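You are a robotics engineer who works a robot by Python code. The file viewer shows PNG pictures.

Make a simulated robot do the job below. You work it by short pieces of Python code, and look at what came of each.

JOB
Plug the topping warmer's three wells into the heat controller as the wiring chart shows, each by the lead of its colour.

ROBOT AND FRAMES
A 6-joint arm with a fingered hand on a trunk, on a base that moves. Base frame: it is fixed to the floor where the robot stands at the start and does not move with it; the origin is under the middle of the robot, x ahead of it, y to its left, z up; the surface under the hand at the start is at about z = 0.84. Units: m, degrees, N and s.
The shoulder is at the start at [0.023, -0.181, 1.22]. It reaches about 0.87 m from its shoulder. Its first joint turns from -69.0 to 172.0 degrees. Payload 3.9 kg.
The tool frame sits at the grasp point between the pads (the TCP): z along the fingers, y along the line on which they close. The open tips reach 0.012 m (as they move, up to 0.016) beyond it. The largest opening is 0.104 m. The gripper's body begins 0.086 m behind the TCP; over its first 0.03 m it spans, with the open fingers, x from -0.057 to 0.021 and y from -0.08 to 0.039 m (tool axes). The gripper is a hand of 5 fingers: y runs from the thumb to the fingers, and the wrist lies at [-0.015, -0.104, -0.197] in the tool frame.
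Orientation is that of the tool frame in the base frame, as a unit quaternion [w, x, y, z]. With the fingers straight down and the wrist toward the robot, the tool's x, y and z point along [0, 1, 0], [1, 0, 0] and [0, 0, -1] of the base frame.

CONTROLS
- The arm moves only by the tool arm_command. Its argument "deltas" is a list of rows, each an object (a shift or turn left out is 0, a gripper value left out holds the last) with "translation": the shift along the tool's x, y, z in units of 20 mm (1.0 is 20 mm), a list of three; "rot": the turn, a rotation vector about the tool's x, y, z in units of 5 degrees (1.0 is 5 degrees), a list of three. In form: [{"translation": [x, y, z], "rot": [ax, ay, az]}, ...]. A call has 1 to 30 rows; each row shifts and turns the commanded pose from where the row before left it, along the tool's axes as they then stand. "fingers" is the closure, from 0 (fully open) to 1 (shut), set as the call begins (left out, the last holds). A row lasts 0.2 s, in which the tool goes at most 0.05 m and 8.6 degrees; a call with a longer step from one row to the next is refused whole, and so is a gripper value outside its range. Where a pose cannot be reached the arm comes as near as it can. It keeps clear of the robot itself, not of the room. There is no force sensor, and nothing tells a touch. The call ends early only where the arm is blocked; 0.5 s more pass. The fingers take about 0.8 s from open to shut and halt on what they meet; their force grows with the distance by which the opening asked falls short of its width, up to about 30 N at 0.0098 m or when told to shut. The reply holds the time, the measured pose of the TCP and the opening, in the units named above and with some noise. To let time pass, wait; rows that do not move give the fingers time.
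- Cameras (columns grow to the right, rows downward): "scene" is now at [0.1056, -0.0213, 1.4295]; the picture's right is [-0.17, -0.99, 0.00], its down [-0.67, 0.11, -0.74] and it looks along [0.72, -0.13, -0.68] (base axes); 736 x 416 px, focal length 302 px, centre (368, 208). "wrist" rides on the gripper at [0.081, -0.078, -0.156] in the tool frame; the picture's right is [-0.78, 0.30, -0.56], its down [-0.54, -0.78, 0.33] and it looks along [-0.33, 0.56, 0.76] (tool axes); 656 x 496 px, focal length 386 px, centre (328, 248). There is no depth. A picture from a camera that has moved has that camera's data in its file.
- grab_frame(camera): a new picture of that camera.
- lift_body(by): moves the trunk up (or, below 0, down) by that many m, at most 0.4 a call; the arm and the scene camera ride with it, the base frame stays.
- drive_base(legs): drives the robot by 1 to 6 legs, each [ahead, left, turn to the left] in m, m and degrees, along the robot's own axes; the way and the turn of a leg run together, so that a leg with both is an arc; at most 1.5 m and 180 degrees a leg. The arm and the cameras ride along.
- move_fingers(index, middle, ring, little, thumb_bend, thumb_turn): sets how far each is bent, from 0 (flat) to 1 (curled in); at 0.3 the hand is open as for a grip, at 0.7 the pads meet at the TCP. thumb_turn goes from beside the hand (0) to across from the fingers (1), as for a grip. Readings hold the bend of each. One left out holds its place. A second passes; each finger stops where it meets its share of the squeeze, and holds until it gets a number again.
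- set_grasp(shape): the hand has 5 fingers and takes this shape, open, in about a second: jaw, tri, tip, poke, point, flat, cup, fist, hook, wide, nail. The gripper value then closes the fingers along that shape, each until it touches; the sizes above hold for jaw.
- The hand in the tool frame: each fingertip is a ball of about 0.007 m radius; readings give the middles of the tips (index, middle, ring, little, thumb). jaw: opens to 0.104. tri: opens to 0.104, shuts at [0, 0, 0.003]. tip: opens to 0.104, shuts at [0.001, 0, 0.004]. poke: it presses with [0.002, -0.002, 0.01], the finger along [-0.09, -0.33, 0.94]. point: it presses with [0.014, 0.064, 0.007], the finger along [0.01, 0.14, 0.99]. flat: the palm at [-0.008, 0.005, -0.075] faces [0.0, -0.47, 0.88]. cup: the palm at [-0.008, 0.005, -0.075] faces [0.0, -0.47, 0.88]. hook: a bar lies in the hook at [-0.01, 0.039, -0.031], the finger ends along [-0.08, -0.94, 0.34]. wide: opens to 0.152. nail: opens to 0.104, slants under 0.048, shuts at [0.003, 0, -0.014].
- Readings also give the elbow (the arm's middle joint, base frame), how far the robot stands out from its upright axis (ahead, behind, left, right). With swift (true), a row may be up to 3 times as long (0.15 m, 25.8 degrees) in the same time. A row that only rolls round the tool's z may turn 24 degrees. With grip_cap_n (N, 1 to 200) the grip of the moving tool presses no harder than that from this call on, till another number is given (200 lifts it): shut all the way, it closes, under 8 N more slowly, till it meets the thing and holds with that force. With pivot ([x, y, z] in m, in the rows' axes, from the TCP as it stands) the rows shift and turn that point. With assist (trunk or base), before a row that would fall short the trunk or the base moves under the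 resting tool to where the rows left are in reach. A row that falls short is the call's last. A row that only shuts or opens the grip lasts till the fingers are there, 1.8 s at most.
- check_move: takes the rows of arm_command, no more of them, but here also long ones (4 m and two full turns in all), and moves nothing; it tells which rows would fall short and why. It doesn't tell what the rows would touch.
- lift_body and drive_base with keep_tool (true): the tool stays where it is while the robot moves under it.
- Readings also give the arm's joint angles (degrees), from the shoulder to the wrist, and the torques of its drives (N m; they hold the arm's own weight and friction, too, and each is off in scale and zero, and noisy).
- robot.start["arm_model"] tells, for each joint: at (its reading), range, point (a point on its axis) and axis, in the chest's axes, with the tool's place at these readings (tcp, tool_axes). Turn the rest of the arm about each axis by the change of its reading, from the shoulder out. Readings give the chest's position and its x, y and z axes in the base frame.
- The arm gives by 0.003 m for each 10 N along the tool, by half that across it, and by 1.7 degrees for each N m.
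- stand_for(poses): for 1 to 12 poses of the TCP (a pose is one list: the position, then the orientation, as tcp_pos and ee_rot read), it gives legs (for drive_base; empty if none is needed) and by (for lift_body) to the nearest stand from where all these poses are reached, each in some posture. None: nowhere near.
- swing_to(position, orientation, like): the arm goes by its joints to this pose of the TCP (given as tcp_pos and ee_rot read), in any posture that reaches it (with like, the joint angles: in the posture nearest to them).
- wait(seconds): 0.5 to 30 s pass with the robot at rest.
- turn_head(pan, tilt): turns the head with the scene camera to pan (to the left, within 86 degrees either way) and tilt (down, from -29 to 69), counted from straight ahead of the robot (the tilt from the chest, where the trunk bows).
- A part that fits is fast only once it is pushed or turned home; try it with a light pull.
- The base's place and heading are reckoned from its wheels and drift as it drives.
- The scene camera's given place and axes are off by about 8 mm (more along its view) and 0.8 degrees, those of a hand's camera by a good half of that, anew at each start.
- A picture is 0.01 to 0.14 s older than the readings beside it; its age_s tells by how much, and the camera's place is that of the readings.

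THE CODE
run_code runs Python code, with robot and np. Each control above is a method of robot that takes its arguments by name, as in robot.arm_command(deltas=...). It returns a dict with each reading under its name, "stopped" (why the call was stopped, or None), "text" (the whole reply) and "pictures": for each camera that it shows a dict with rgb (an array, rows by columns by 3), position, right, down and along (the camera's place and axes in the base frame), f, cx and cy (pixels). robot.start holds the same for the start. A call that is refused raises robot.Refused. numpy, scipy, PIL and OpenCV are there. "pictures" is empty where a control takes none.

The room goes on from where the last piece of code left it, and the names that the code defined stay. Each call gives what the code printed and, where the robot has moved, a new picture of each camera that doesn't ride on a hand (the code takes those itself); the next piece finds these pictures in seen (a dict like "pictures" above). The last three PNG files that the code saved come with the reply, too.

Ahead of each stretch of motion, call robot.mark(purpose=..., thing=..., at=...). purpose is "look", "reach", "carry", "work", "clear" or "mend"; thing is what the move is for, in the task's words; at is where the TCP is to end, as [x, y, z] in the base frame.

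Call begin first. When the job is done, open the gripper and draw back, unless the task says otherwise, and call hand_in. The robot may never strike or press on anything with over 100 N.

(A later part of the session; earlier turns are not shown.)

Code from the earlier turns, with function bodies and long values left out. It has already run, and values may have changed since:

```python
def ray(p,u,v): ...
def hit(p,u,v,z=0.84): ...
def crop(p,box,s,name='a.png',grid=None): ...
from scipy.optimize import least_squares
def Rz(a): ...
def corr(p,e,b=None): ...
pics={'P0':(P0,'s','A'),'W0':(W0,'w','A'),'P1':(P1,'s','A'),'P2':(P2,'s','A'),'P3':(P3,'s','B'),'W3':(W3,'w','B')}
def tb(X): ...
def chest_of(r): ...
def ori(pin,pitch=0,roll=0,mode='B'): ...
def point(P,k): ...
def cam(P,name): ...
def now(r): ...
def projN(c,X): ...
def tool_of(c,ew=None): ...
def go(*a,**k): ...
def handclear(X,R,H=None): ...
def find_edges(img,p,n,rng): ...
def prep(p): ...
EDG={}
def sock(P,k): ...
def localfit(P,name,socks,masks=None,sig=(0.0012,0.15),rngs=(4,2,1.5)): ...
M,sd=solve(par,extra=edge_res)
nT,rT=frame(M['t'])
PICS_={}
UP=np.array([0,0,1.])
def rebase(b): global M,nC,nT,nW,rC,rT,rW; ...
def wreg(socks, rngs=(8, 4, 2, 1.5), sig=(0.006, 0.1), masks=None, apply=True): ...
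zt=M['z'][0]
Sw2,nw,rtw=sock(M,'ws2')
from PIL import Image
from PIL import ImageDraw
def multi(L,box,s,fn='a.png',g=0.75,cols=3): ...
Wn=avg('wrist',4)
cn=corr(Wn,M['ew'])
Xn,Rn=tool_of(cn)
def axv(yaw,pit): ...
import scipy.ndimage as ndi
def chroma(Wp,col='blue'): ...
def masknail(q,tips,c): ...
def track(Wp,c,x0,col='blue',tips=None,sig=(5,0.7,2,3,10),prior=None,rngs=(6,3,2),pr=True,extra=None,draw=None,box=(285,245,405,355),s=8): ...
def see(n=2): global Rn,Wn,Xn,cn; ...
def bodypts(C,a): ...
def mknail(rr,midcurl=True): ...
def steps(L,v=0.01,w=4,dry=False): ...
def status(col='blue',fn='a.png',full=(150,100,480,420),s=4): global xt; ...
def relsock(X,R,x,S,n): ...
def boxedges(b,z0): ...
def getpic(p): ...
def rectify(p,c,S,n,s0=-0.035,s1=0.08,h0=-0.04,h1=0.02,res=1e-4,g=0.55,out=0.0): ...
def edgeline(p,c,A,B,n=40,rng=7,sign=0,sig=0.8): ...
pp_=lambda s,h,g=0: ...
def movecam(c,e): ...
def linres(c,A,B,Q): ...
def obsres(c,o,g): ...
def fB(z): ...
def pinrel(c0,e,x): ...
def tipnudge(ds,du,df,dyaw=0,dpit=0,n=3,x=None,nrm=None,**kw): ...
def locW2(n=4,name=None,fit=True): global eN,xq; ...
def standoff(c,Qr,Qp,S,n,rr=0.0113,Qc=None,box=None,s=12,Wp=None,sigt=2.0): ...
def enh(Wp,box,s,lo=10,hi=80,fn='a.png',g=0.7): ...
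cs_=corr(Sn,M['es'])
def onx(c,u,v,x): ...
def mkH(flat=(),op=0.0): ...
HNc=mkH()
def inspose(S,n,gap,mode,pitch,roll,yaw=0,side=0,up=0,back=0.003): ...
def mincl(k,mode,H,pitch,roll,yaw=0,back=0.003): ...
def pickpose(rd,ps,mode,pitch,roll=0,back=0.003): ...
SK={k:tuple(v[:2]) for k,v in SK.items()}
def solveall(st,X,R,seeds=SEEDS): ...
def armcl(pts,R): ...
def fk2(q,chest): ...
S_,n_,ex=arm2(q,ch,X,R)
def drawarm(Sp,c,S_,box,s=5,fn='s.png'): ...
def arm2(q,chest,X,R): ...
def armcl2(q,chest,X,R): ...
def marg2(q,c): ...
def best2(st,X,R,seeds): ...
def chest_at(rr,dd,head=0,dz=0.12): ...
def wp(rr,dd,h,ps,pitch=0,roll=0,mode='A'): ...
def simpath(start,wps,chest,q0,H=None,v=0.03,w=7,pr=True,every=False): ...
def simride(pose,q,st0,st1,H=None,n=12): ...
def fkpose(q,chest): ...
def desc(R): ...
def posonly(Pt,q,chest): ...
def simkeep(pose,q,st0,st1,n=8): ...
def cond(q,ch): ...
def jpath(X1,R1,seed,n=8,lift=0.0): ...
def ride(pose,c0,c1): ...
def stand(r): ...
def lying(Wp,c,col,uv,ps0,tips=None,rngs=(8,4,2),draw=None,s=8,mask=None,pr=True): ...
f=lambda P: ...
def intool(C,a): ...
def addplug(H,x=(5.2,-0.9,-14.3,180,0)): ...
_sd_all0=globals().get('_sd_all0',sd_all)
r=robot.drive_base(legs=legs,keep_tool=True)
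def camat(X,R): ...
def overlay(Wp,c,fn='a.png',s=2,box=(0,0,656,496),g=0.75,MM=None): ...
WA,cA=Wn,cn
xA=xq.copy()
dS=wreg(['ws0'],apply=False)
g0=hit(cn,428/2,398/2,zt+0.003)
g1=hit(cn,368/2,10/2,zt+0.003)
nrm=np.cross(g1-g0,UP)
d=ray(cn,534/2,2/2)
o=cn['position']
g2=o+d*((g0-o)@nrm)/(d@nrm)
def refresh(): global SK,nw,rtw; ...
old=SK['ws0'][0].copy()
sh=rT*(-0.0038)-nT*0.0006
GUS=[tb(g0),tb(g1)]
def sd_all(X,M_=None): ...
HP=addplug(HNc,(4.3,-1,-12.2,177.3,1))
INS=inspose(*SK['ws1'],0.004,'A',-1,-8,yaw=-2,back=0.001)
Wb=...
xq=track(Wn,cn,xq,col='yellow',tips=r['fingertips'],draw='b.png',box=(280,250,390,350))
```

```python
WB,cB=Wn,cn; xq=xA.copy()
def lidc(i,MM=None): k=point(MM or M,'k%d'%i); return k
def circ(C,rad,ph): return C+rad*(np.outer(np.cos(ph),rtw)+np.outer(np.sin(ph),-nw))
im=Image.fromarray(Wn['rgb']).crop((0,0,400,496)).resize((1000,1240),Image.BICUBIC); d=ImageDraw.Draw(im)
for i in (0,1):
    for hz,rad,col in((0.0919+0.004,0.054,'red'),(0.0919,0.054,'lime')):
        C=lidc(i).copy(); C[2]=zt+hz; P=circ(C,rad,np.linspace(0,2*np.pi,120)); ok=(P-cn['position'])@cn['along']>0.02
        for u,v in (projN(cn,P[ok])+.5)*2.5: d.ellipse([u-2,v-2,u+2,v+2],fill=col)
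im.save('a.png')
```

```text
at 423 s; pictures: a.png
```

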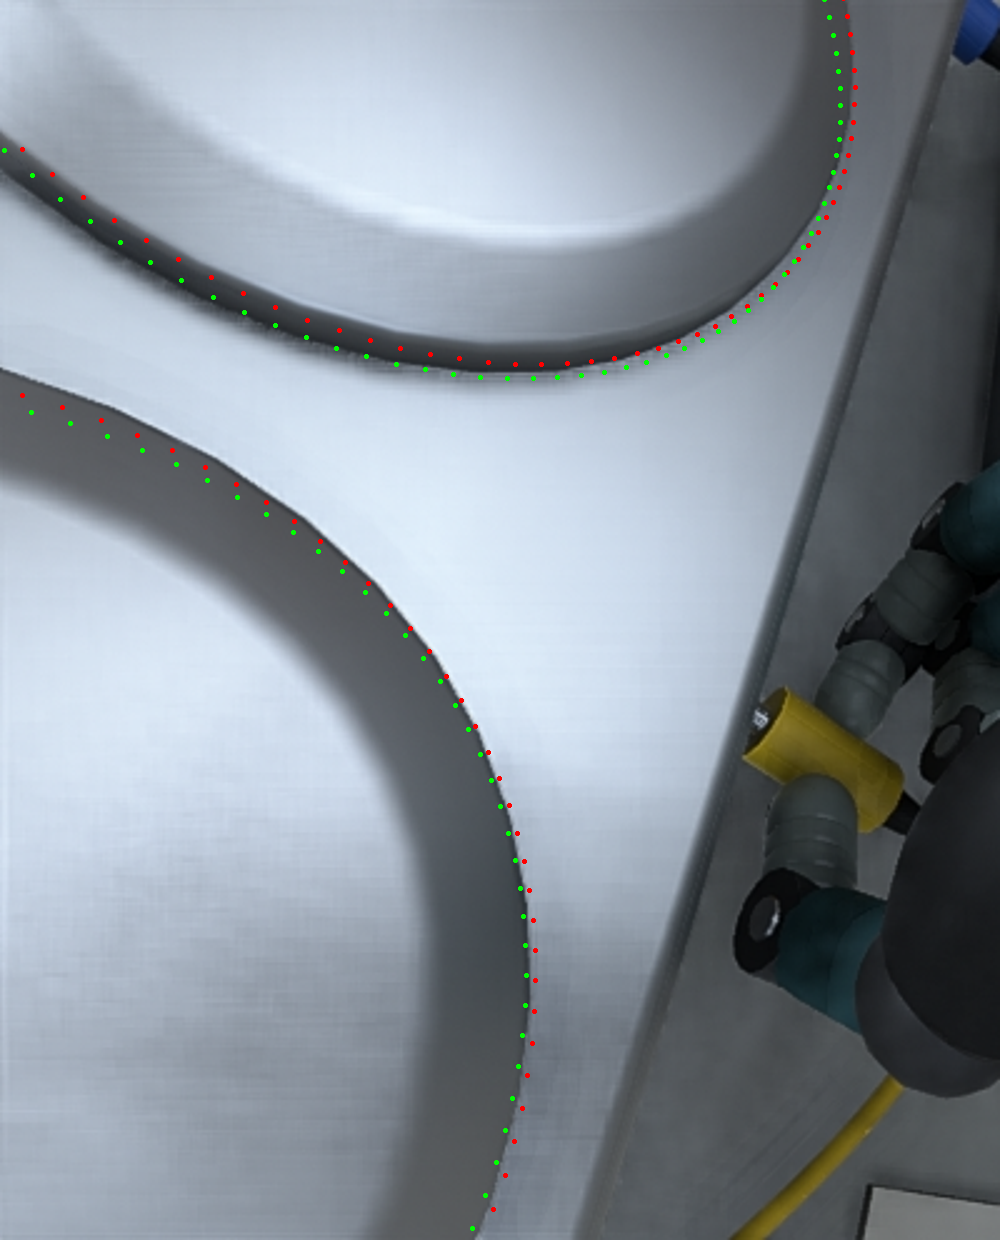

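```python
def polar_edges(lum,p,n,rng,sign):
    s=np.arange(-rng,rng+0.01,0.125); acc=0; t=np.c_[n[:,1],-n[:,0]]
    for off in(-1.2,-0.6,0,0.6,1.2):
        q=p[:,None]+n[:,None]*s[None,:,None]+t[:,None]*off-0.5; acc=acc+ndi.map_coordinates(lum,[q[...,1],q[...,0]],order=3,mode='nearest')/5
    g=np.gradient(acc,axis=1)*8*sign; i=(g*np.exp(-0.5*(s/(rng*1.2))**2)).argmax(1); ok=(i>0)&(i<len(s)-1)
    return p+n*s[i][:,None],g[np.arange(len(p)),i]*ok
def lidgeo(x,i,kind,ph):
    # x: dr,dd,dz (mm), dyaw (deg), radius, rim height (mm)
    C=lidc(i).copy(); C[2]=zt+M['w'][5]+(x[5]/1000 if kind=='t' else 0); P=circ(C,x[4]/1000,ph); S=SK['ws1'][0]
    return (P-S)@Rz(x[3]).T+S+(rtw*x[0]-nw*x[1]+UP*x[2])/1000
def lidfit(views,x0=(0,0,0,0,53,6),sig=(5,5,0.7,0.3,3,3),lids=(0,1),rngs=(8,4,2),draw='a.png',mask=None):
    x=np.array(x0,float); ph=np.linspace(0,2*np.pi,240,endpoint=False)
    for rg in rngs:
        E=[]
        for Wp,c in views:
            lum=ndi.gaussian_filter(Wp['rgb'].astype(float).mean(-1),0.5)
            for i in lids:
                for kind in 'tb':
                    P=lidgeo(x,i,kind,ph); C=P.mean(0); out=(P-C)/np.linalg.norm(P-C,axis=1)[:,None]; v=c['position']-P; face=(v*out).sum(1)/np.linalg.norm(v,axis=1)
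                    ok=((P-c['position'])@c['along']>0.03); p=projN(c,P); ok&=(p[:,0]>8)&(p[:,0]<648)&(p[:,1]>8)&(p[:,1]<488)
                    if mask is not None: ok&=~mask(p)
                    nn=projN(c,P+out*1e-4)-p; t=projN(c,lidgeo(x,i,kind,ph+1e-3))-p; t/=np.linalg.norm(t,axis=1)[:,None]; n_=np.c_[-t[:,1],t[:,0]]; n_*=np.sign((n_*nn).sum(1))[:,None]
                    for sel,sg in ([(ok&(face>0.25),-1),(ok&(face<-0.05),1)] if kind=='t' else [(ok&(face>0.25),1)]):
                        if sel.sum()==0: continue
                        q,st=polar_edges(lum,p[sel],n_[sel],rg,sg); g=st>6
                        E.append((c,i,kind,ph[sel][g],q[g],n_[sel][g]))
        f=lambda x:np.concatenate([((projN(c,lidgeo(x,i,kind,p_))-q)*n_).sum(1)/0.9 for c,i,kind,p_,q,n_ in E]+[(x-np.array(x0))/np.array(sig)])
        s=least_squares(f,x+1e-3,loss='soft_l1'); x=s.x
    print('lids: right %.2f deep %.2f up %.2f yaw %.2f rad %.2f rim %.2f'%tuple(x),'sd',np.sqrt(np.diag(np.linalg.inv(s.jac.T@s.jac))).round(2),'rms',(np.sqrt(np.mean(s.fun[:-6]**2))*0.9).round(2),[(e[1],e[2],len(e[3])) for e in E])
    if draw:
        Wp,c=views[-1]; im=Image.fromarray(Wp['rgb']).crop((0,0,440,496)).resize((1100,1240),Image.BICUBIC); d=ImageDraw.Draw(im)
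        for c_,i,kind,p_,q,n_ in E:
            if c_ is not c: continue
            for u,v in q*2.5: d.ellipse([u-3,v-3,u+3,v+3],outline='red')
            for u,v in projN(c,lidgeo(x,i,kind,p_))*2.5: d.ellipse([u-1,v-1,u+1,v+1],fill='lime')
        im.save(draw)
    return x
xl=lidfit([(WB,cB)])
```

```text
lids: right 0.48 deep 2.41 up -0.79 yaw 0.33 rad 54.40 rim 7.68 sd [0.07 0.08 0.2  0.04 0.04 0.14] rms 0.45 [(0, 't', 65), (1, 't', 43), (1, 't', 26), (1, 'b', 43)]
at 423 s; pictures: a.png
```

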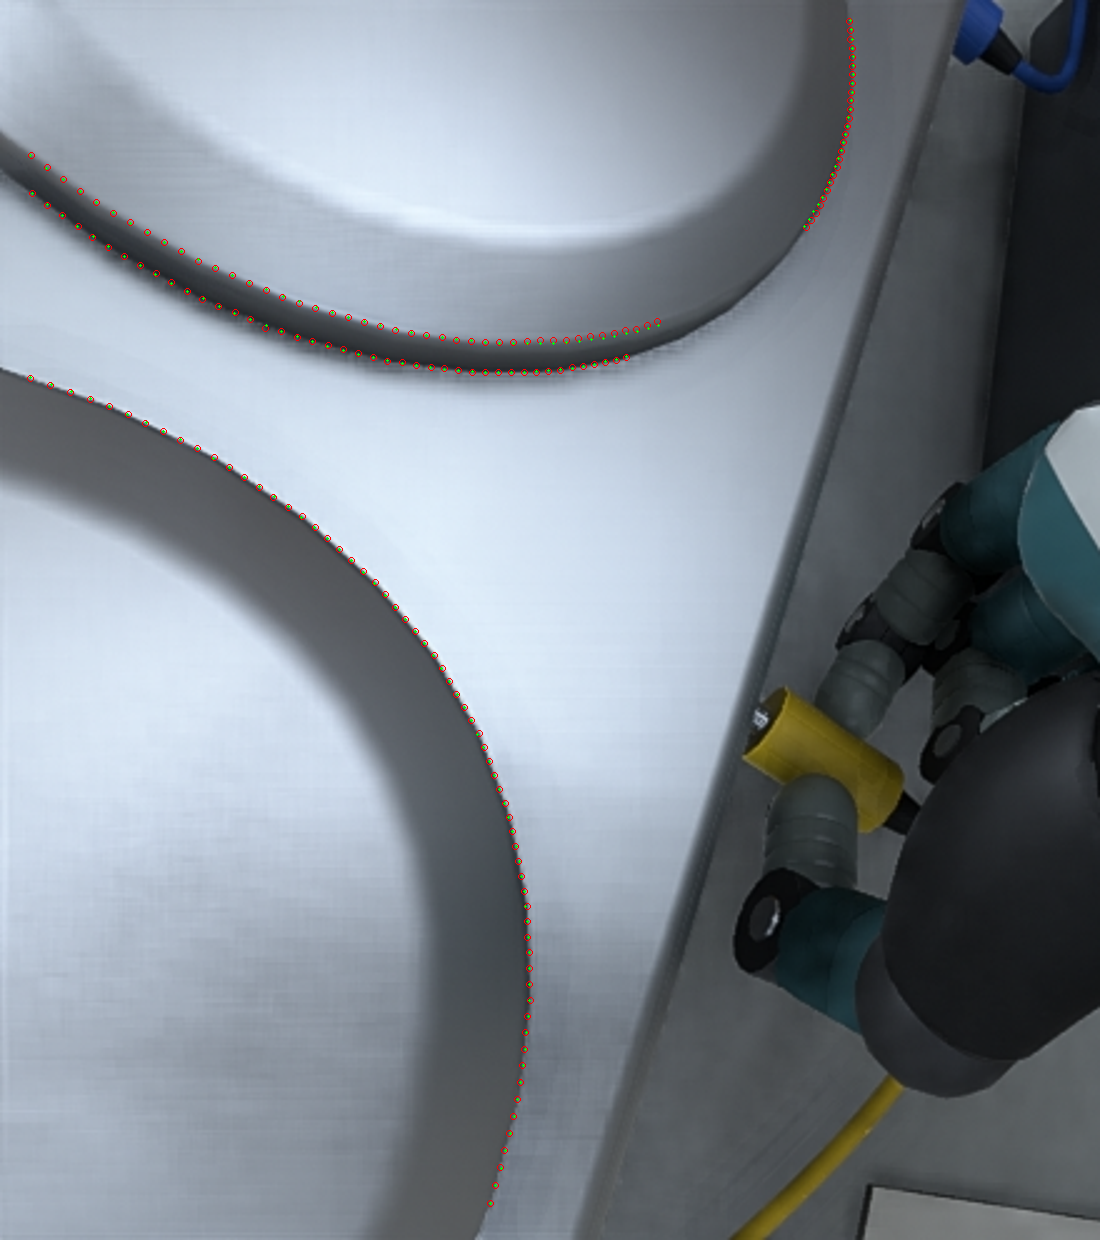

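```python
print(type(PICS_),len(PICS_)); print({k:(v[1:],) for k,v in pics.items()})
L=[]
items=list(PICS_.items()) if isinstance(PICS_,dict) else list(enumerate(PICS_))
cand=[]
for k,p in items:
    p=getpic(p)
    if p is None or p['rgb'].shape[0]!=496: continue
    c=corr(p,M['ew']); Ss=np.array([SK[k_][0] for k_ in('ws0','ws1','ws2')]); v=c['position']-Ss[2]
    if v@nw>0.03 and np.linalg.norm(v)<0.45: cand.append((k,p))
print(len(cand),[k for k,p in cand])
for k,v in pics.items():
    if v[0]['rgb'].shape[0]==496: cand.append((k,v[0]))
n_=len(cand); step=max(1,n_//20); cs_=cand[::step][:20]
im=Image.new('RGB',(328*5,248*4))
for i,(k,p) in enumerate(cs_):
    t=Image.fromarray(p['rgb']).resize((328,248)); ImageDraw.Draw(t).text((5,5),str(k),fill='red'); im.paste(t,((i%5)*328,(i//5)*248))
im.save('a.png')
```

```text
<class 'dict'> 39
{'P0': (('s', 'A'),), 'W0': (('w', 'A'),), 'P1': (('s', 'A'),), 'P2': (('s', 'A'),), 'P3': (('s', 'B'),), 'W3': (('w', 'B'),), 'P4': (('s', 'C'),), 'W4': (('w', 'C'),), 'T': (('w', 'none'),), 'W6': (('w', 'C'),), 'P6': (('s', 'C'),), 'Wd': (('w', 'C'),), 'We': (('w', 'C'),)}
38 ['S1', 'S2', 'S3', 'S4', 'S5', 'S6', 'S7', 'S8', 'S9', 'S10', 'S11', 'S12', 'S13', 'S14', 'S15', 'S16', 'S17', 'S18', 'S19', 'S20', 'S21', 'S22', 'S23', 'S24', 'S25', 'S26', 'S27', 'S29', 'N1', 'N2', 'N3', 'N4', 'N5', 'N6', 'N7', 'N8', 'N9', 'N10']
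Traceback (most recent call last):
  File "code281", line 12, in <module>
    if v[0]['rgb'].shape[0]==496: cand.append((k,v[0]))
       ~~~~^^^^^^^
KeyError: 'rgb'
at 423 s; pictures: none, as the robot has not moved
```

```python
cs_=[c_ for c_ in cand if c_[0][0] in 'SN'][::3]+[(k,pics[k][0]) for k in ('W0','W3','W4','W6','Wd','We')]
im=Image.new('RGB',(328*5,248*4))
for i,(k,p) in enumerate(cs_[:20]):
    t=Image.fromarray(p['rgb']).resize((328,248)); ImageDraw.Draw(t).text((5,5),str(k),fill='red'); im.paste(t,((i%5)*328,(i//5)*248))
im.save('a.png')
```

```text
at 423 s; pictures: a.png
```

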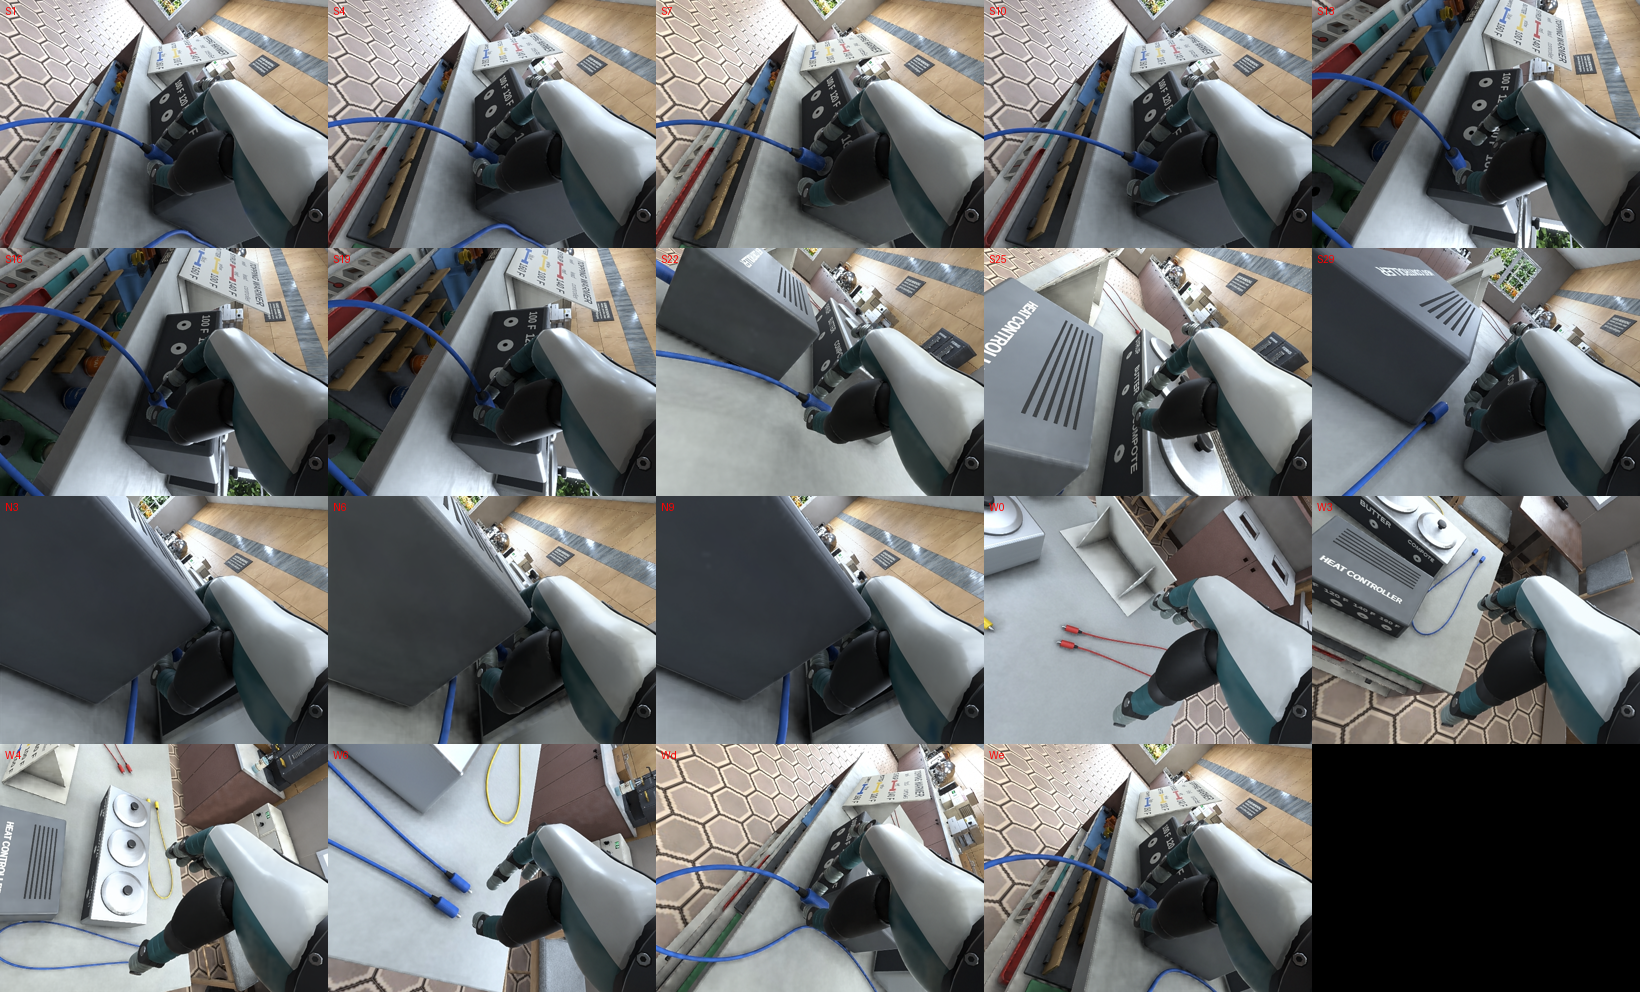

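```python
p25=getpic(PICS_['S25']); c25=corr(p25,M['ew']); overlay(p25,c25,'a.png',s=2)
p4=pics['W4'][0]; crop(p4,(140,60,360,400),4,'b.png')
```

```text
at 423 s; pictures: a.png, b.png
```

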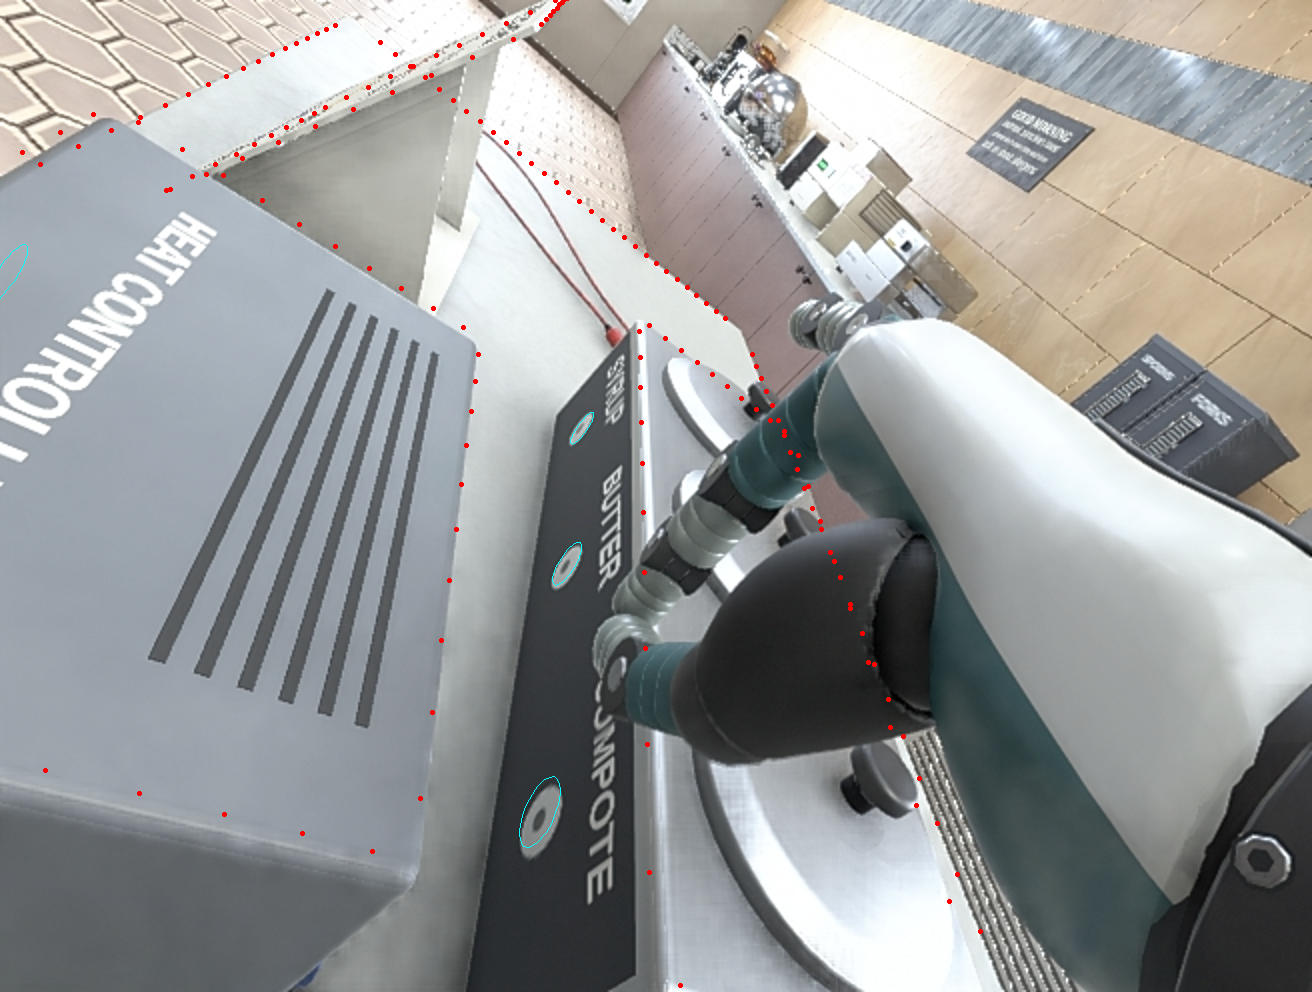

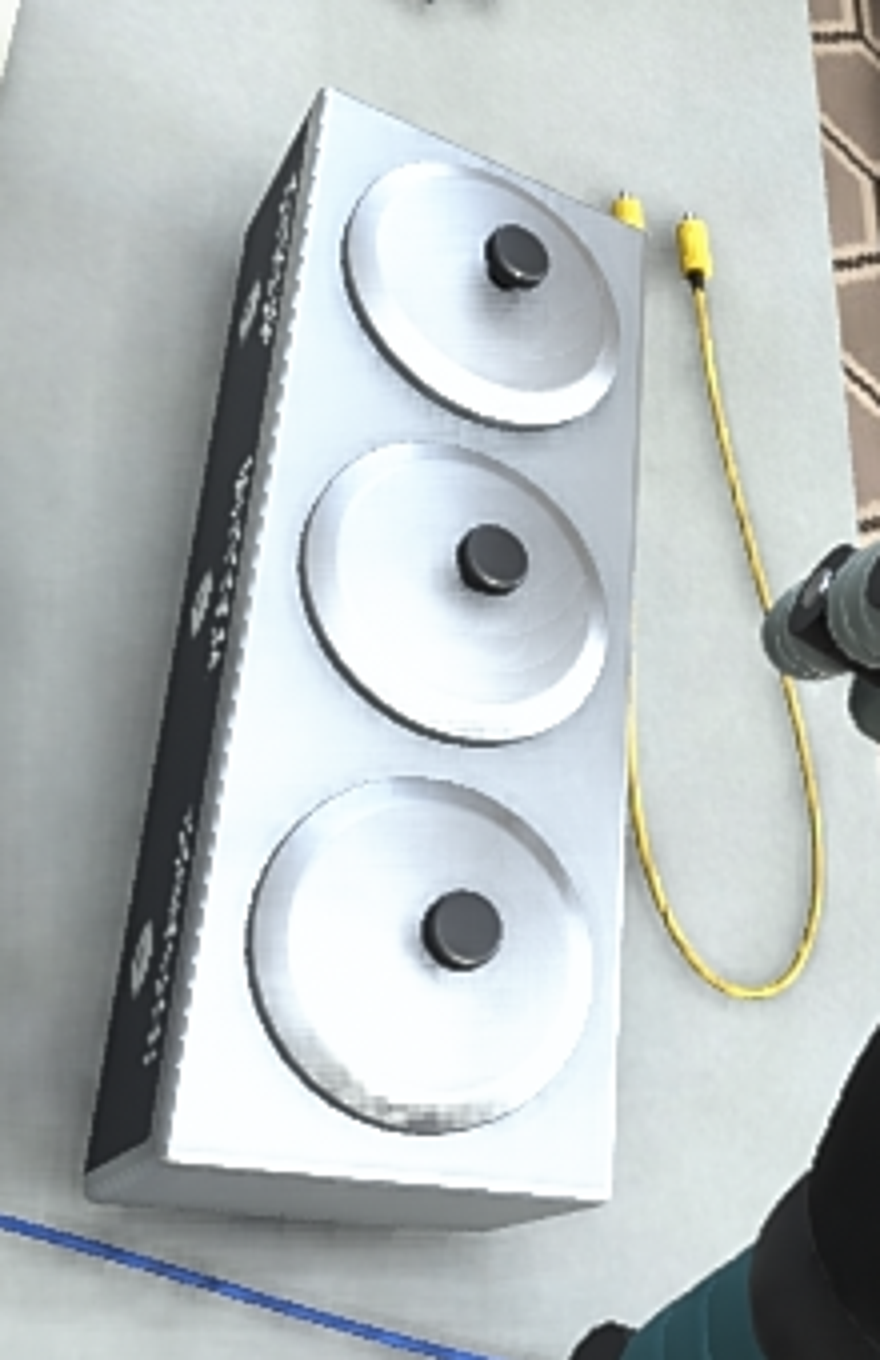

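```python
pics['Q']=(p25,'w','none'); PQ=localfit(M,'Q',['ws0','ws1','ws2'],None,sig=(0.006,0.15),rngs=(8,4,2,1.5)); cQ=cam(PQ,'Q'); EDG.pop('Q'); pics.pop('Q')
print((cQ['position']-c25['position'])*1000)
mask25=lambda p:~((p[:,1]>385)&(p[:,0]<440)|((p[:,1]<222)&(p[:,0]<362)))
x25=lidfit([(p25,cQ)],x0=(0,1,0,0,54.4,7.7),sig=(5,5,0.5,0.01,0.05,0.1),lids=(0,2),rngs=(4,2),mask=mask25)
# W4: lids + rings
c4=cam(M,'W4'); print(projN(c4,np.array([SK[k][0] for k in('ws0','ws1','ws2')])))
```

```text
Q corr [-1.78 -3.29  2.83 -0.25  0.21  0.12] rms px 0.14 [('ws0', 'o', 28), ('ws1', 'o', 28), ('ws2', 'o', 28), ('ws2', 'h', 10)]
[ 0.4828 -4.6559 -0.233 ]
lids: right 0.08 deep 0.58 up 1.02 yaw 0.00 rad 54.41 rim 6.47 sd [0.29 0.29 0.25 0.01 0.05 0.12] rms 0.43 [(0, 't', 45), (0, 't', 30), (0, 'b', 41), (2, 't', 44), (2, 'b', 43)]
[[202.0442 135.4719]
 [189.7394 208.2259]
 [174.8503 296.2603]]
at 423 s; pictures: a.png
```

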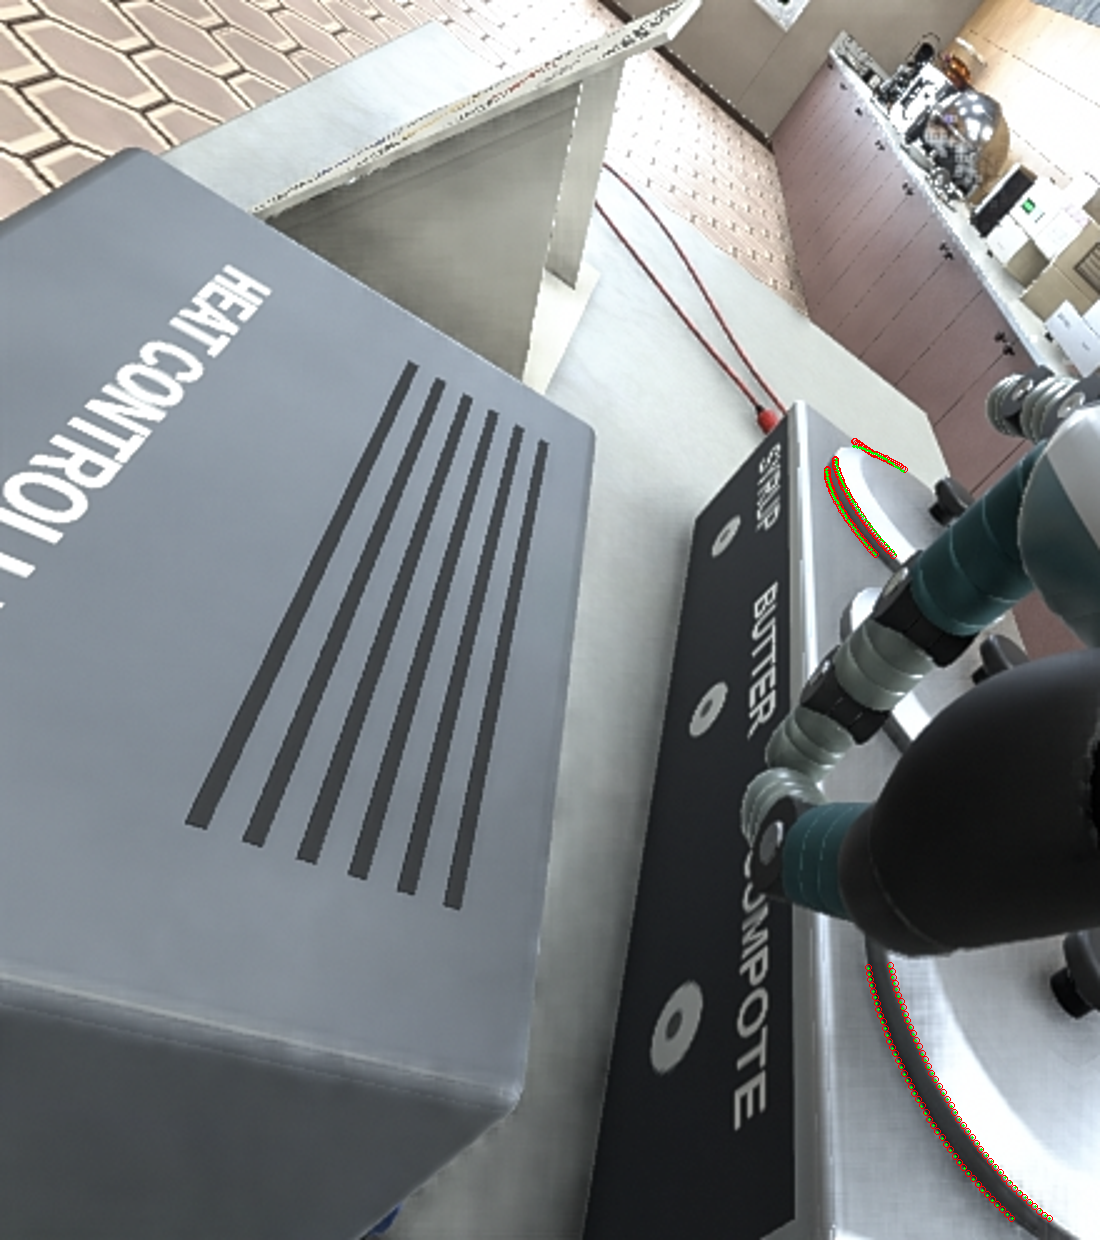

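```python
box=(282,268,378,340); multi([WA,WB],box,9,'a.png',g=0.7,cols=1)
```

```text
at 423 s; pictures: a.png
```

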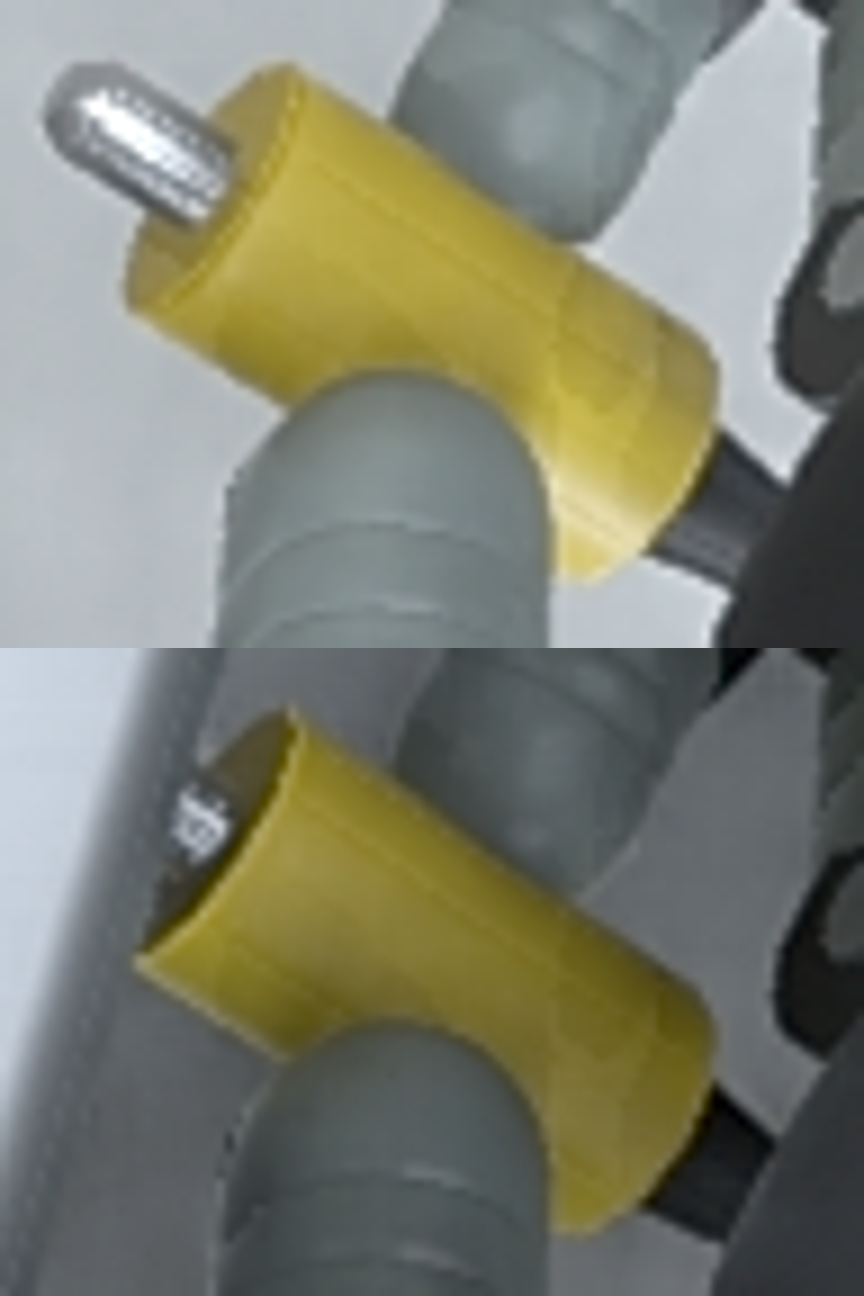

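```python
def plugcurves(c,C,a,dims):
    Rb,Lh,ch,Rp,Lp=np.array(dims)/1000; o=np.array(c['position']); w=(o-C)-a*((o-C)@a); D=np.linalg.norm(w); e1=w/D; e2=np.cross(a,e1); out={}
    pt=lambda s,rad,ph:C+np.outer(s+0*ph,a)+rad*(np.outer(np.cos(ph),e1)+np.outer(np.sin(ph),e2))
    al=np.arccos(Rb/D); t=np.linspace(-Lh+0.0015,Lh-0.0015,26)
    out['sA']=pt(t,Rb,al+0*t); out['sB']=pt(t,Rb,-al+0*t)
    out['near']=pt(Lh,Rb-ch,np.linspace(-1.15,1.15,17)); out['far']=pt(Lh,Rb-ch*0.5,np.linspace(np.pi-1.25,np.pi+1.25,17)); out['rear']=pt(-Lh+ch*0.3,Rb-ch*0.3,np.linspace(-1.3,1.3,19))
    t=np.linspace(Lh+0.0035,Lh+Lp-Rp,5); out['pA']=pt(t,Rp,np.pi/2+0*t); out['pB']=pt(t,Rp,-np.pi/2+0*t)
    Ct=C+a*(Lh+Lp-Rp); v=Ct-o; v/=np.linalg.norm(v); f1=a-v*(a@v); f1/=np.linalg.norm(f1); f2=np.cross(v,f1); ph=np.linspace(-1.2,1.2,7)
    out['tip']=Ct+Rp*(np.outer(np.cos(ph),f1)+np.outer(np.sin(ph),f2))
    return out
DIM0=np.array([7.25,13.75,0.4,2.5,8.3])
def plugfit(Wp,c,x0,tips,use=('sA','sB','near','far','rear','pA','pB','tip'),sig=(5,0.6,3,5,10),dsig=(0.1,0.3,0.3,0.3,0.5),dims=None,rngs=(2.5,1.5,1.2),mask=None,draw='a.png',box=(282,268,378,340),s=10,prior=None,pr=True):
    X,R=tool_of(c); im=prep(Wp); dims=DIM0 if dims is None else dims; z=np.r_[x0,dims].astype(float); z0=np.r_[x0 if prior is None else prior,dims]
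    cur=lambda z:plugcurves(c,X+R@(z[:3]/1000),R@axv(z[3],z[4]),z[5:])
    th=X+R@np.array(tips[4]); cp=np.array(c['position'])
    for rg in rngs:
        cv_=cur(z); E=[]
        for k in use:
            p=projN(c,cv_[k]); t=np.gradient(p,axis=0); t/=np.linalg.norm(t,axis=1)[:,None]; n_=np.c_[-t[:,1],t[:,0]]
            q,st=find_edges(im,p,n_,rg); ok=st>4
            for tt in np.linspace(0,1,6):
                P=th+R@(tt*np.array([0,-0.02,-0.002])); ok&=np.linalg.norm(p-projN(c,P[None])[0],axis=1)>0.0088*386/((P-cp)@c['along'])
            if k=='far':
                pp=projN(c,np.array([cv_['pA'][0],cv_['pB'][0],cv_['tip'][3]])); ax=pp[2]-pp[:2].mean(0); ax/=np.linalg.norm(ax); ok&=np.abs((p-pp[2])@np.array([-ax[1],ax[0]]))>7.5
            if mask is not None: ok&=~mask(p)
            E.append((k,ok,q,n_))
        def f(z):
            cv_=cur(z); return np.concatenate([((projN(c,cv_[k])-q)*n_).sum(1)[ok]/0.4 for k,ok,q,n_ in E]+[(z-z0)/np.r_[sig,dsig]])
        S_=least_squares(f,z+1e-3,loss='soft_l1'); z=S_.x
    if pr: print('x',z[:5].round(2),'dims',z[5:].round(2),'sd',np.sqrt(np.diag(np.linalg.inv(S_.jac.T@S_.jac)))[:5].round(2),'rms %.2f'%(0.4*np.sqrt(np.mean(S_.fun[:-10]**2))),'tip',(z[:3]+axv(z[3],z[4])*(z[6]+z[9])).round(1))
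    if draw:
        I=Image.fromarray((255*(Wp['rgb']/255.)**0.7).astype(np.uint8)).crop(box).resize(((box[2]-box[0])*s,(box[3]-box[1])*s),Image.BICUBIC); d=ImageDraw.Draw(I); o=np.array(box[:2])
        for k,P in cur(z).items(): d.line([tuple(x) for x in (projN(c,P)-o)*s],fill='blue')
        for k,ok,q,n_ in E:
            for u,v in (q[ok]-o)*s: d.ellipse((u-3,v-3,u+3,v+3),outline='red')
        I.save(draw)
    return z
tipsN=r['fingertips']
zA=plugfit(WA,cA,[4.25,-1.4,-12.2,177,1],tipsN,draw='a.png')
zB=plugfit(WB,cB,zA[:5],tipsN,use=('sA','sB','near','rear'),dims=zA[5:],dsig=[0.01]*5,draw='b.png')
```

```text
x [  4.25  -1.6  -13.26 180.78  -1.97] dims [ 7.28 14.19  1.09  2.64  7.9 ] sd [0.51 0.54 0.97 0.46 0.76] rms 0.28 tip [ 26.3  -1.9 -14. ]
x [  4.78  -2.29 -13.83 179.25  -0.56] dims [ 7.28 14.19  1.09  2.64  7.9 ] sd [0.42 0.39 0.67 0.36 0.66] rms 0.25 tip [ 26.9  -2.  -14. ]
at 423 s; pictures: a.png, b.png
```

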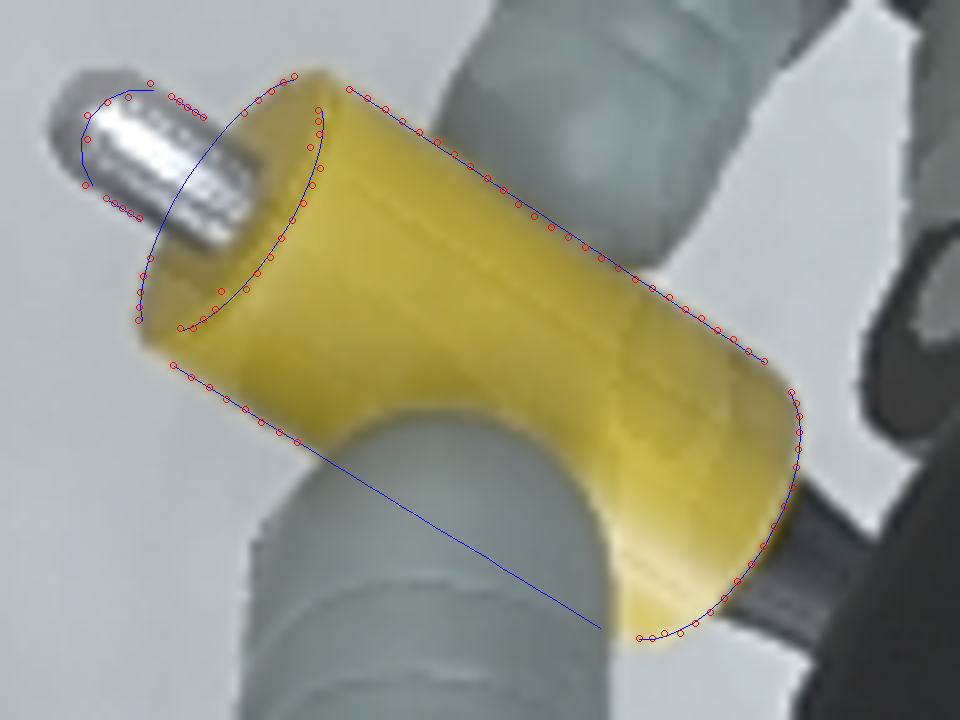

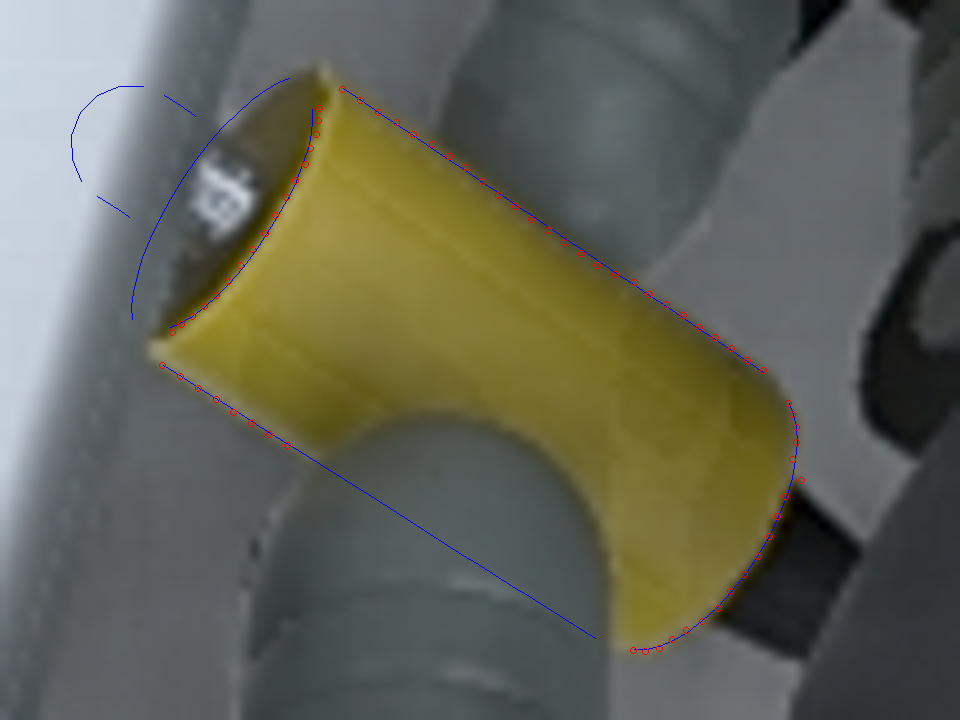

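```python
DIM0=np.array([7.28,14.1,0.8,2.65,9.4])
zA=plugfit(WA,cA,zA[:5],tipsN,draw='a.png',prior=[4.25,-1.8,-13.3,180,-1])
DIM=zA[5:].copy()
zB=plugfit(WB,cB,zA[:5],tipsN,use=('sA','sB','near','rear'),dims=DIM,dsig=[0.01]*5,draw=None,prior=[4.25,-1.9,-13.3,180,-1])
sh=rtw*0.0004-nw*0.0018; rebase(np.array([-sh[0],-sh[1],0])); refresh()
def tipof(z): return (z[:3]+axv(z[3],z[4])*(z[6]+z[9]))/1000
def ins2(key,z,gap,pitch,roll,yaw=0,side=0,up=0,mode='A'):
    S,n=SK[key]; R=ori(Rz(yaw)@(-n),pitch,roll,mode); return S+n*gap+np.cross(-n,UP)*side+UP*up-R@tipof(z),R
def rel2(X,R,z,key):
    S,n=SK[key]; a=R@axv(z[3],z[4]); rt_=np.cross(-n,UP); d=X+R@tipof(z)-S
    print('pin tip: side %.1f up %.1f gap %.1f | yaw %.1f pitch(up) %.1f'%(d@rt_*1000,d[2]*1000,d@n*1000,np.degrees(np.arctan2(-a@rt_,-a@n)),np.degrees(np.arcsin(a[2])))); return np.array([d@rt_,d[2],d@n])
HP=addplug(HNc,zB[:5]); HP[0][-4,:3]=tipof(zB)-axv(zB[3],zB[4])*0.0026; HP[0][-4,3]=0.0026
rel2(Xn,Rn,zB,'ws1')
for pit in (-4,-2.5,-1):
    X,R=ins2('ws1',zB,0.0025,pit,-8,yaw=-1.5); h=handclear(X,R,HP); print(pit,sorted([(v[1],k,v[0]) for k,v in h.items()])[:5])
for pit in (-1,1,3):
    X,R=ins2('ws1',zB,-0.0094,pit,-8,yaw=-1); h=handclear(X,R,HNc); print('flush',pit,sorted([(v[1],k,v[0]) for k,v in h.items()])[:4])
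INS=ins2('ws1',zB,0.003,-3,-8,yaw=-2,up=-0.0003)
mid=ins2('ws1',zB,0.005,-2.5,-9.5,yaw=-5,side=-0.03,up=0.001)
p3,q3=simpath(now(r),[mid,INS],chest_of(r),np.array(r['joint angles'],float),H=HP,v=0.012,w=3,every=True)
go([mid,INS],v=0.012,w=3,dry=True)
```

```text
x [  4.45  -1.77 -13.55 180.55  -1.77] dims [ 7.28 14.    0.73  2.64  9.75] sd [0.46 0.49 0.88 0.39 0.64] rms 0.22 tip [ 28.2  -2.  -14.3]
x [  5.03  -2.46 -14.13 178.61   0.42] dims [ 7.29 14.    0.73  2.64  9.75] sd [0.41 0.37 0.65 0.36 0.66] rms 0.25 tip [ 28.8  -1.9 -14. ]
pin tip: side -58.5 up 3.4 gap 12.2 | yaw -11.0 pitch(up) -0.5
-4 [(2, 'little', 'ctrl'), (2, 'pin', 'warmer'), (7, 'thumb', 'warmer'), (9, 'palm', 'ctrl'), (12, 'index', 'warmer')]
-2.5 [(0, 'little', 'ctrl'), (2, 'pin', 'warmer'), (7, 'palm', 'ctrl'), (8, 'thumb', 'warmer'), (12, 'plug', 'warmer')]
-1 [(-1, 'little', 'ctrl'), (2, 'pin', 'warmer'), (4, 'palm', 'ctrl'), (10, 'thumb', 'warmer'), (12, 'plug', 'warmer')]
flush -1 [(-2, 'thumb', 'warmer'), (3, 'index', 'warmer'), (7, 'palm', 'warmer'), (11, 'little', 'ctrl')]
flush 1 [(0, 'thumb', 'warmer'), (5, 'index', 'warmer'), (7, 'palm', 'ctrl'), (8, 'little', 'ctrl')]
flush 3 [(1, 'thumb', 'warmer'), (4, 'palm', 'ctrl'), (6, 'little', 'ctrl'), (7, 'index', 'warmer')]
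0 [0.112 0.234] 0.028 [  -7   56    0   88   61 -107 -167] (0.029, 'chart', 'bracket') (9, 'ring', 'ctrl') 0.0
1 [0.116 0.234] 0.028 [  -9   56    0   88   62 -106 -167] (0.03, 'chart', 'bracket') (7, 'little', 'ctrl') 0.1
2 [0.124 0.235] 0.027 [ -11   58    0   89   64 -105 -168] (0.032, 'chart', 'bracket') (0, 'little', 'ctrl') 0.0
3 [0.134 0.236] 0.027 [ -14   60    0   90   67 -103 -169] (0.036, 'chart', 'bracket') (-1, 'little', 'ctrl') 0.0
4 [0.144 0.237] 0.026 [ -17   62    0   91   69 -100 -170] (0.041, 'chart', 'bracket') (0, 'little', 'ctrl') 0.0
5 [0.154 0.237] 0.026 [ -20   65    0   93   71  -98 -170] (0.045, 'chart', 'bracket') (1, 'little', 'ctrl') 0.0
6 [0.164 0.237] 0.025 [ -24   67    0   94   73  -95 -170] (0.05, 'chart', 'bracket') (1, 'little', 'ctrl') 0.0
7 [0.172 0.236] 0.025 [ -27   69    0   95   75  -93 -170] (0.054, 'chart', 'bracket') (0, 'little', 'ctrl') 0.0
8 [0.176 0.236] 0.025 [ -28   70    0   96   76  -92 -170] (0.057, 'chart', 'bracket') (0, 'little', 'ctrl') 0.0
n 9 err 0.1 arm (0.029, 'chart', 'bracket', 0) hand (-1, 'little', 'ctrl', 3) 
 qmin [ -28.   56.    0.   88.   61. -107. -170.] qmax [  -7.   70.    0.   96.   76.  -92. -167.] dq 4.0 end [ -28.   70.    0.   96.   76.  -92. -170.]
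rows 8 ikerr 0.1 arm (0.041, 'chart', 'wrist', 0) hand (-0.027, 'ctrl', 'little', 0) 
 qmin [ -28.   56.    0.   88.   61. -107. -170.] qmax [  -7.   70.    0.   96.   76.  -92. -167.] dqmax 4.0
every row is in reach
at 423 s; pictures: scene, a.png
```

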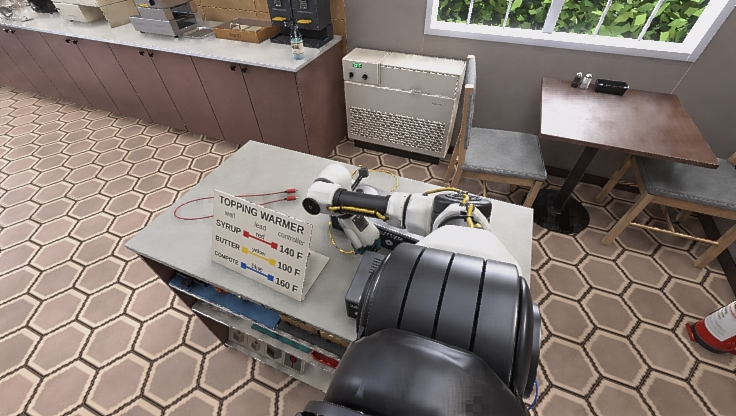

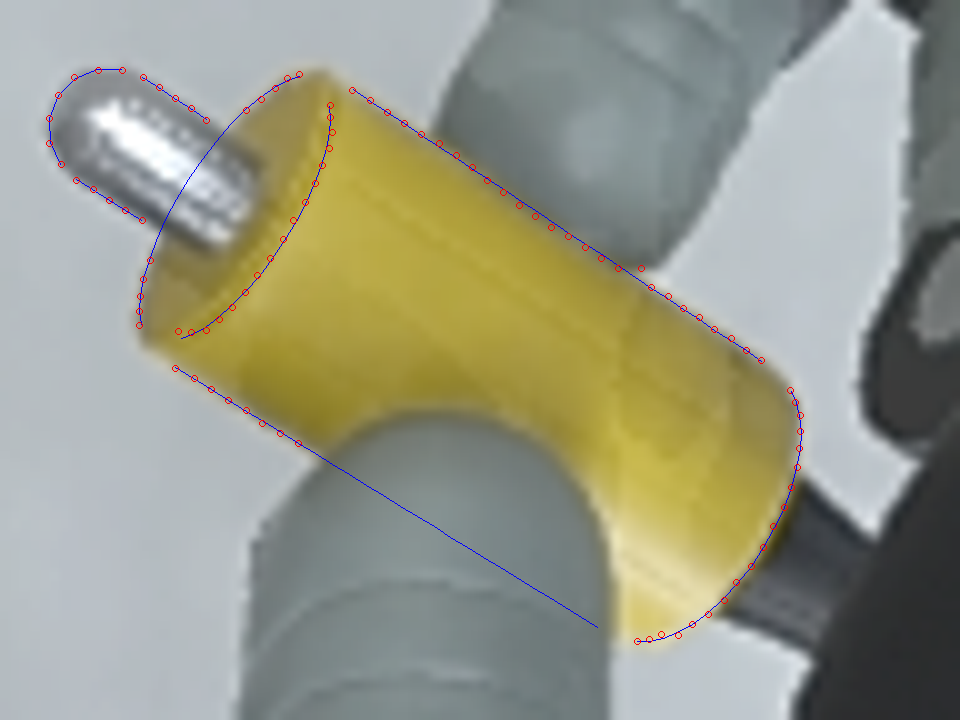

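```python
zP=np.r_[(zA[:5]+zB[:5])/2*0.5+zB[:5]*0.5,DIM]
INS=ins2('ws1',zP,0.003,-3.5,-8,yaw=-2,up=-0.0003,side=-0.0005)
mid=ins2('ws1',zP,0.0055,-5,-9.5,yaw=-5.5,side=-0.04,up=0.001)
p3,q3=simpath((Xn,Rn),[mid,INS],chest_of(r),np.array(r['joint angles'],float),H=HP,v=0.012,w=3)
robot.mark(purpose='carry',thing='yellow lead (BUTTER plug)',at=[float(x) for x in INS[0]])
tau0=r['joint torques']
go([mid,INS],v=0.011,w=3,start=(Xn,Rn))
see(4); print(r['fingertips']); overlay(Wn,cn,'b.png')
xl=lidfit([(Wn,cn)],x0=(0,0.6,0,0,54.4,7.5),sig=(5,5,0.7,0.3,0.1,0.3),lids=(1,2),rngs=(5,3,2))
rel2(Xn,Rn,zP,'ws1')
```

```text
n 9 err 4.4 arm (0.028, 'chart', 'bracket', 0) hand (1, 'little', 'ctrl', 7) 
 qmin [ -28.   55.    0.   88.   61. -107. -172.] qmax [  -7.   70.    0.   95.   77.  -92. -167.] dq 4.0 end [ -28.   70.    0.   95.   77.  -92. -171.]
rows 9 ikerr 4.8 arm (0.04, 'chart', 'wrist', 0) hand (-0.029, 'ctrl', 'little', 0) 
 qmin [ -28.   55.    0.   88.   61. -107. -172.] qmax [  -7.   70.    0.   95.   77.  -92. -167.] dqmax 4.0
{'stopped': None, 'time_s': 425.5, 'tcp_pos': [0.7337, -0.0567, 0.8702], 'ee_rot': [0.021, 0.183, 0.98, -0.073], 'opening': 0.0084, 'bend': [0.74, 1.0, 1.0, 1.0, 0.5, 1.0], 'joint angles': [-30.3, 73.4, 0.0, 96.1, 79.7, -89.3, -170.3], 'joint torques': [2.38, 12.56, 0.23, 1.65, 0.38, -0.57, 0.03], 'chest position': [1.3161, 0.0087, 1.3409]}
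!! ["joints allow a turn about the tool's z of: [100.0, 0.0]"]
 err mm [-4.1 -0.6  2.6] deg [ 0.05 -0.48  0.  ]
[[0.0033, 0.0102, -0.0136], [-0.0092, -0.0019, -0.0575], [-0.0252, -0.0045, -0.0659], [-0.037, -0.0049, -0.0707], [0.0019, -0.0142, -0.0144]]
lids: right 1.05 deep 1.41 up 0.83 yaw 0.01 rad 54.40 rim 6.47 sd [0.32 0.17 0.23 0.13 0.09 0.21] rms 0.56 [(1, 't', 85), (2, 't', 13), (2, 'b', 22)]
pin tip: side 0.5 up 0.2 gap 0.1 | yaw -2.5 pitch(up) -4.1
at 426 s; pictures: scene, b.png, a.png
```

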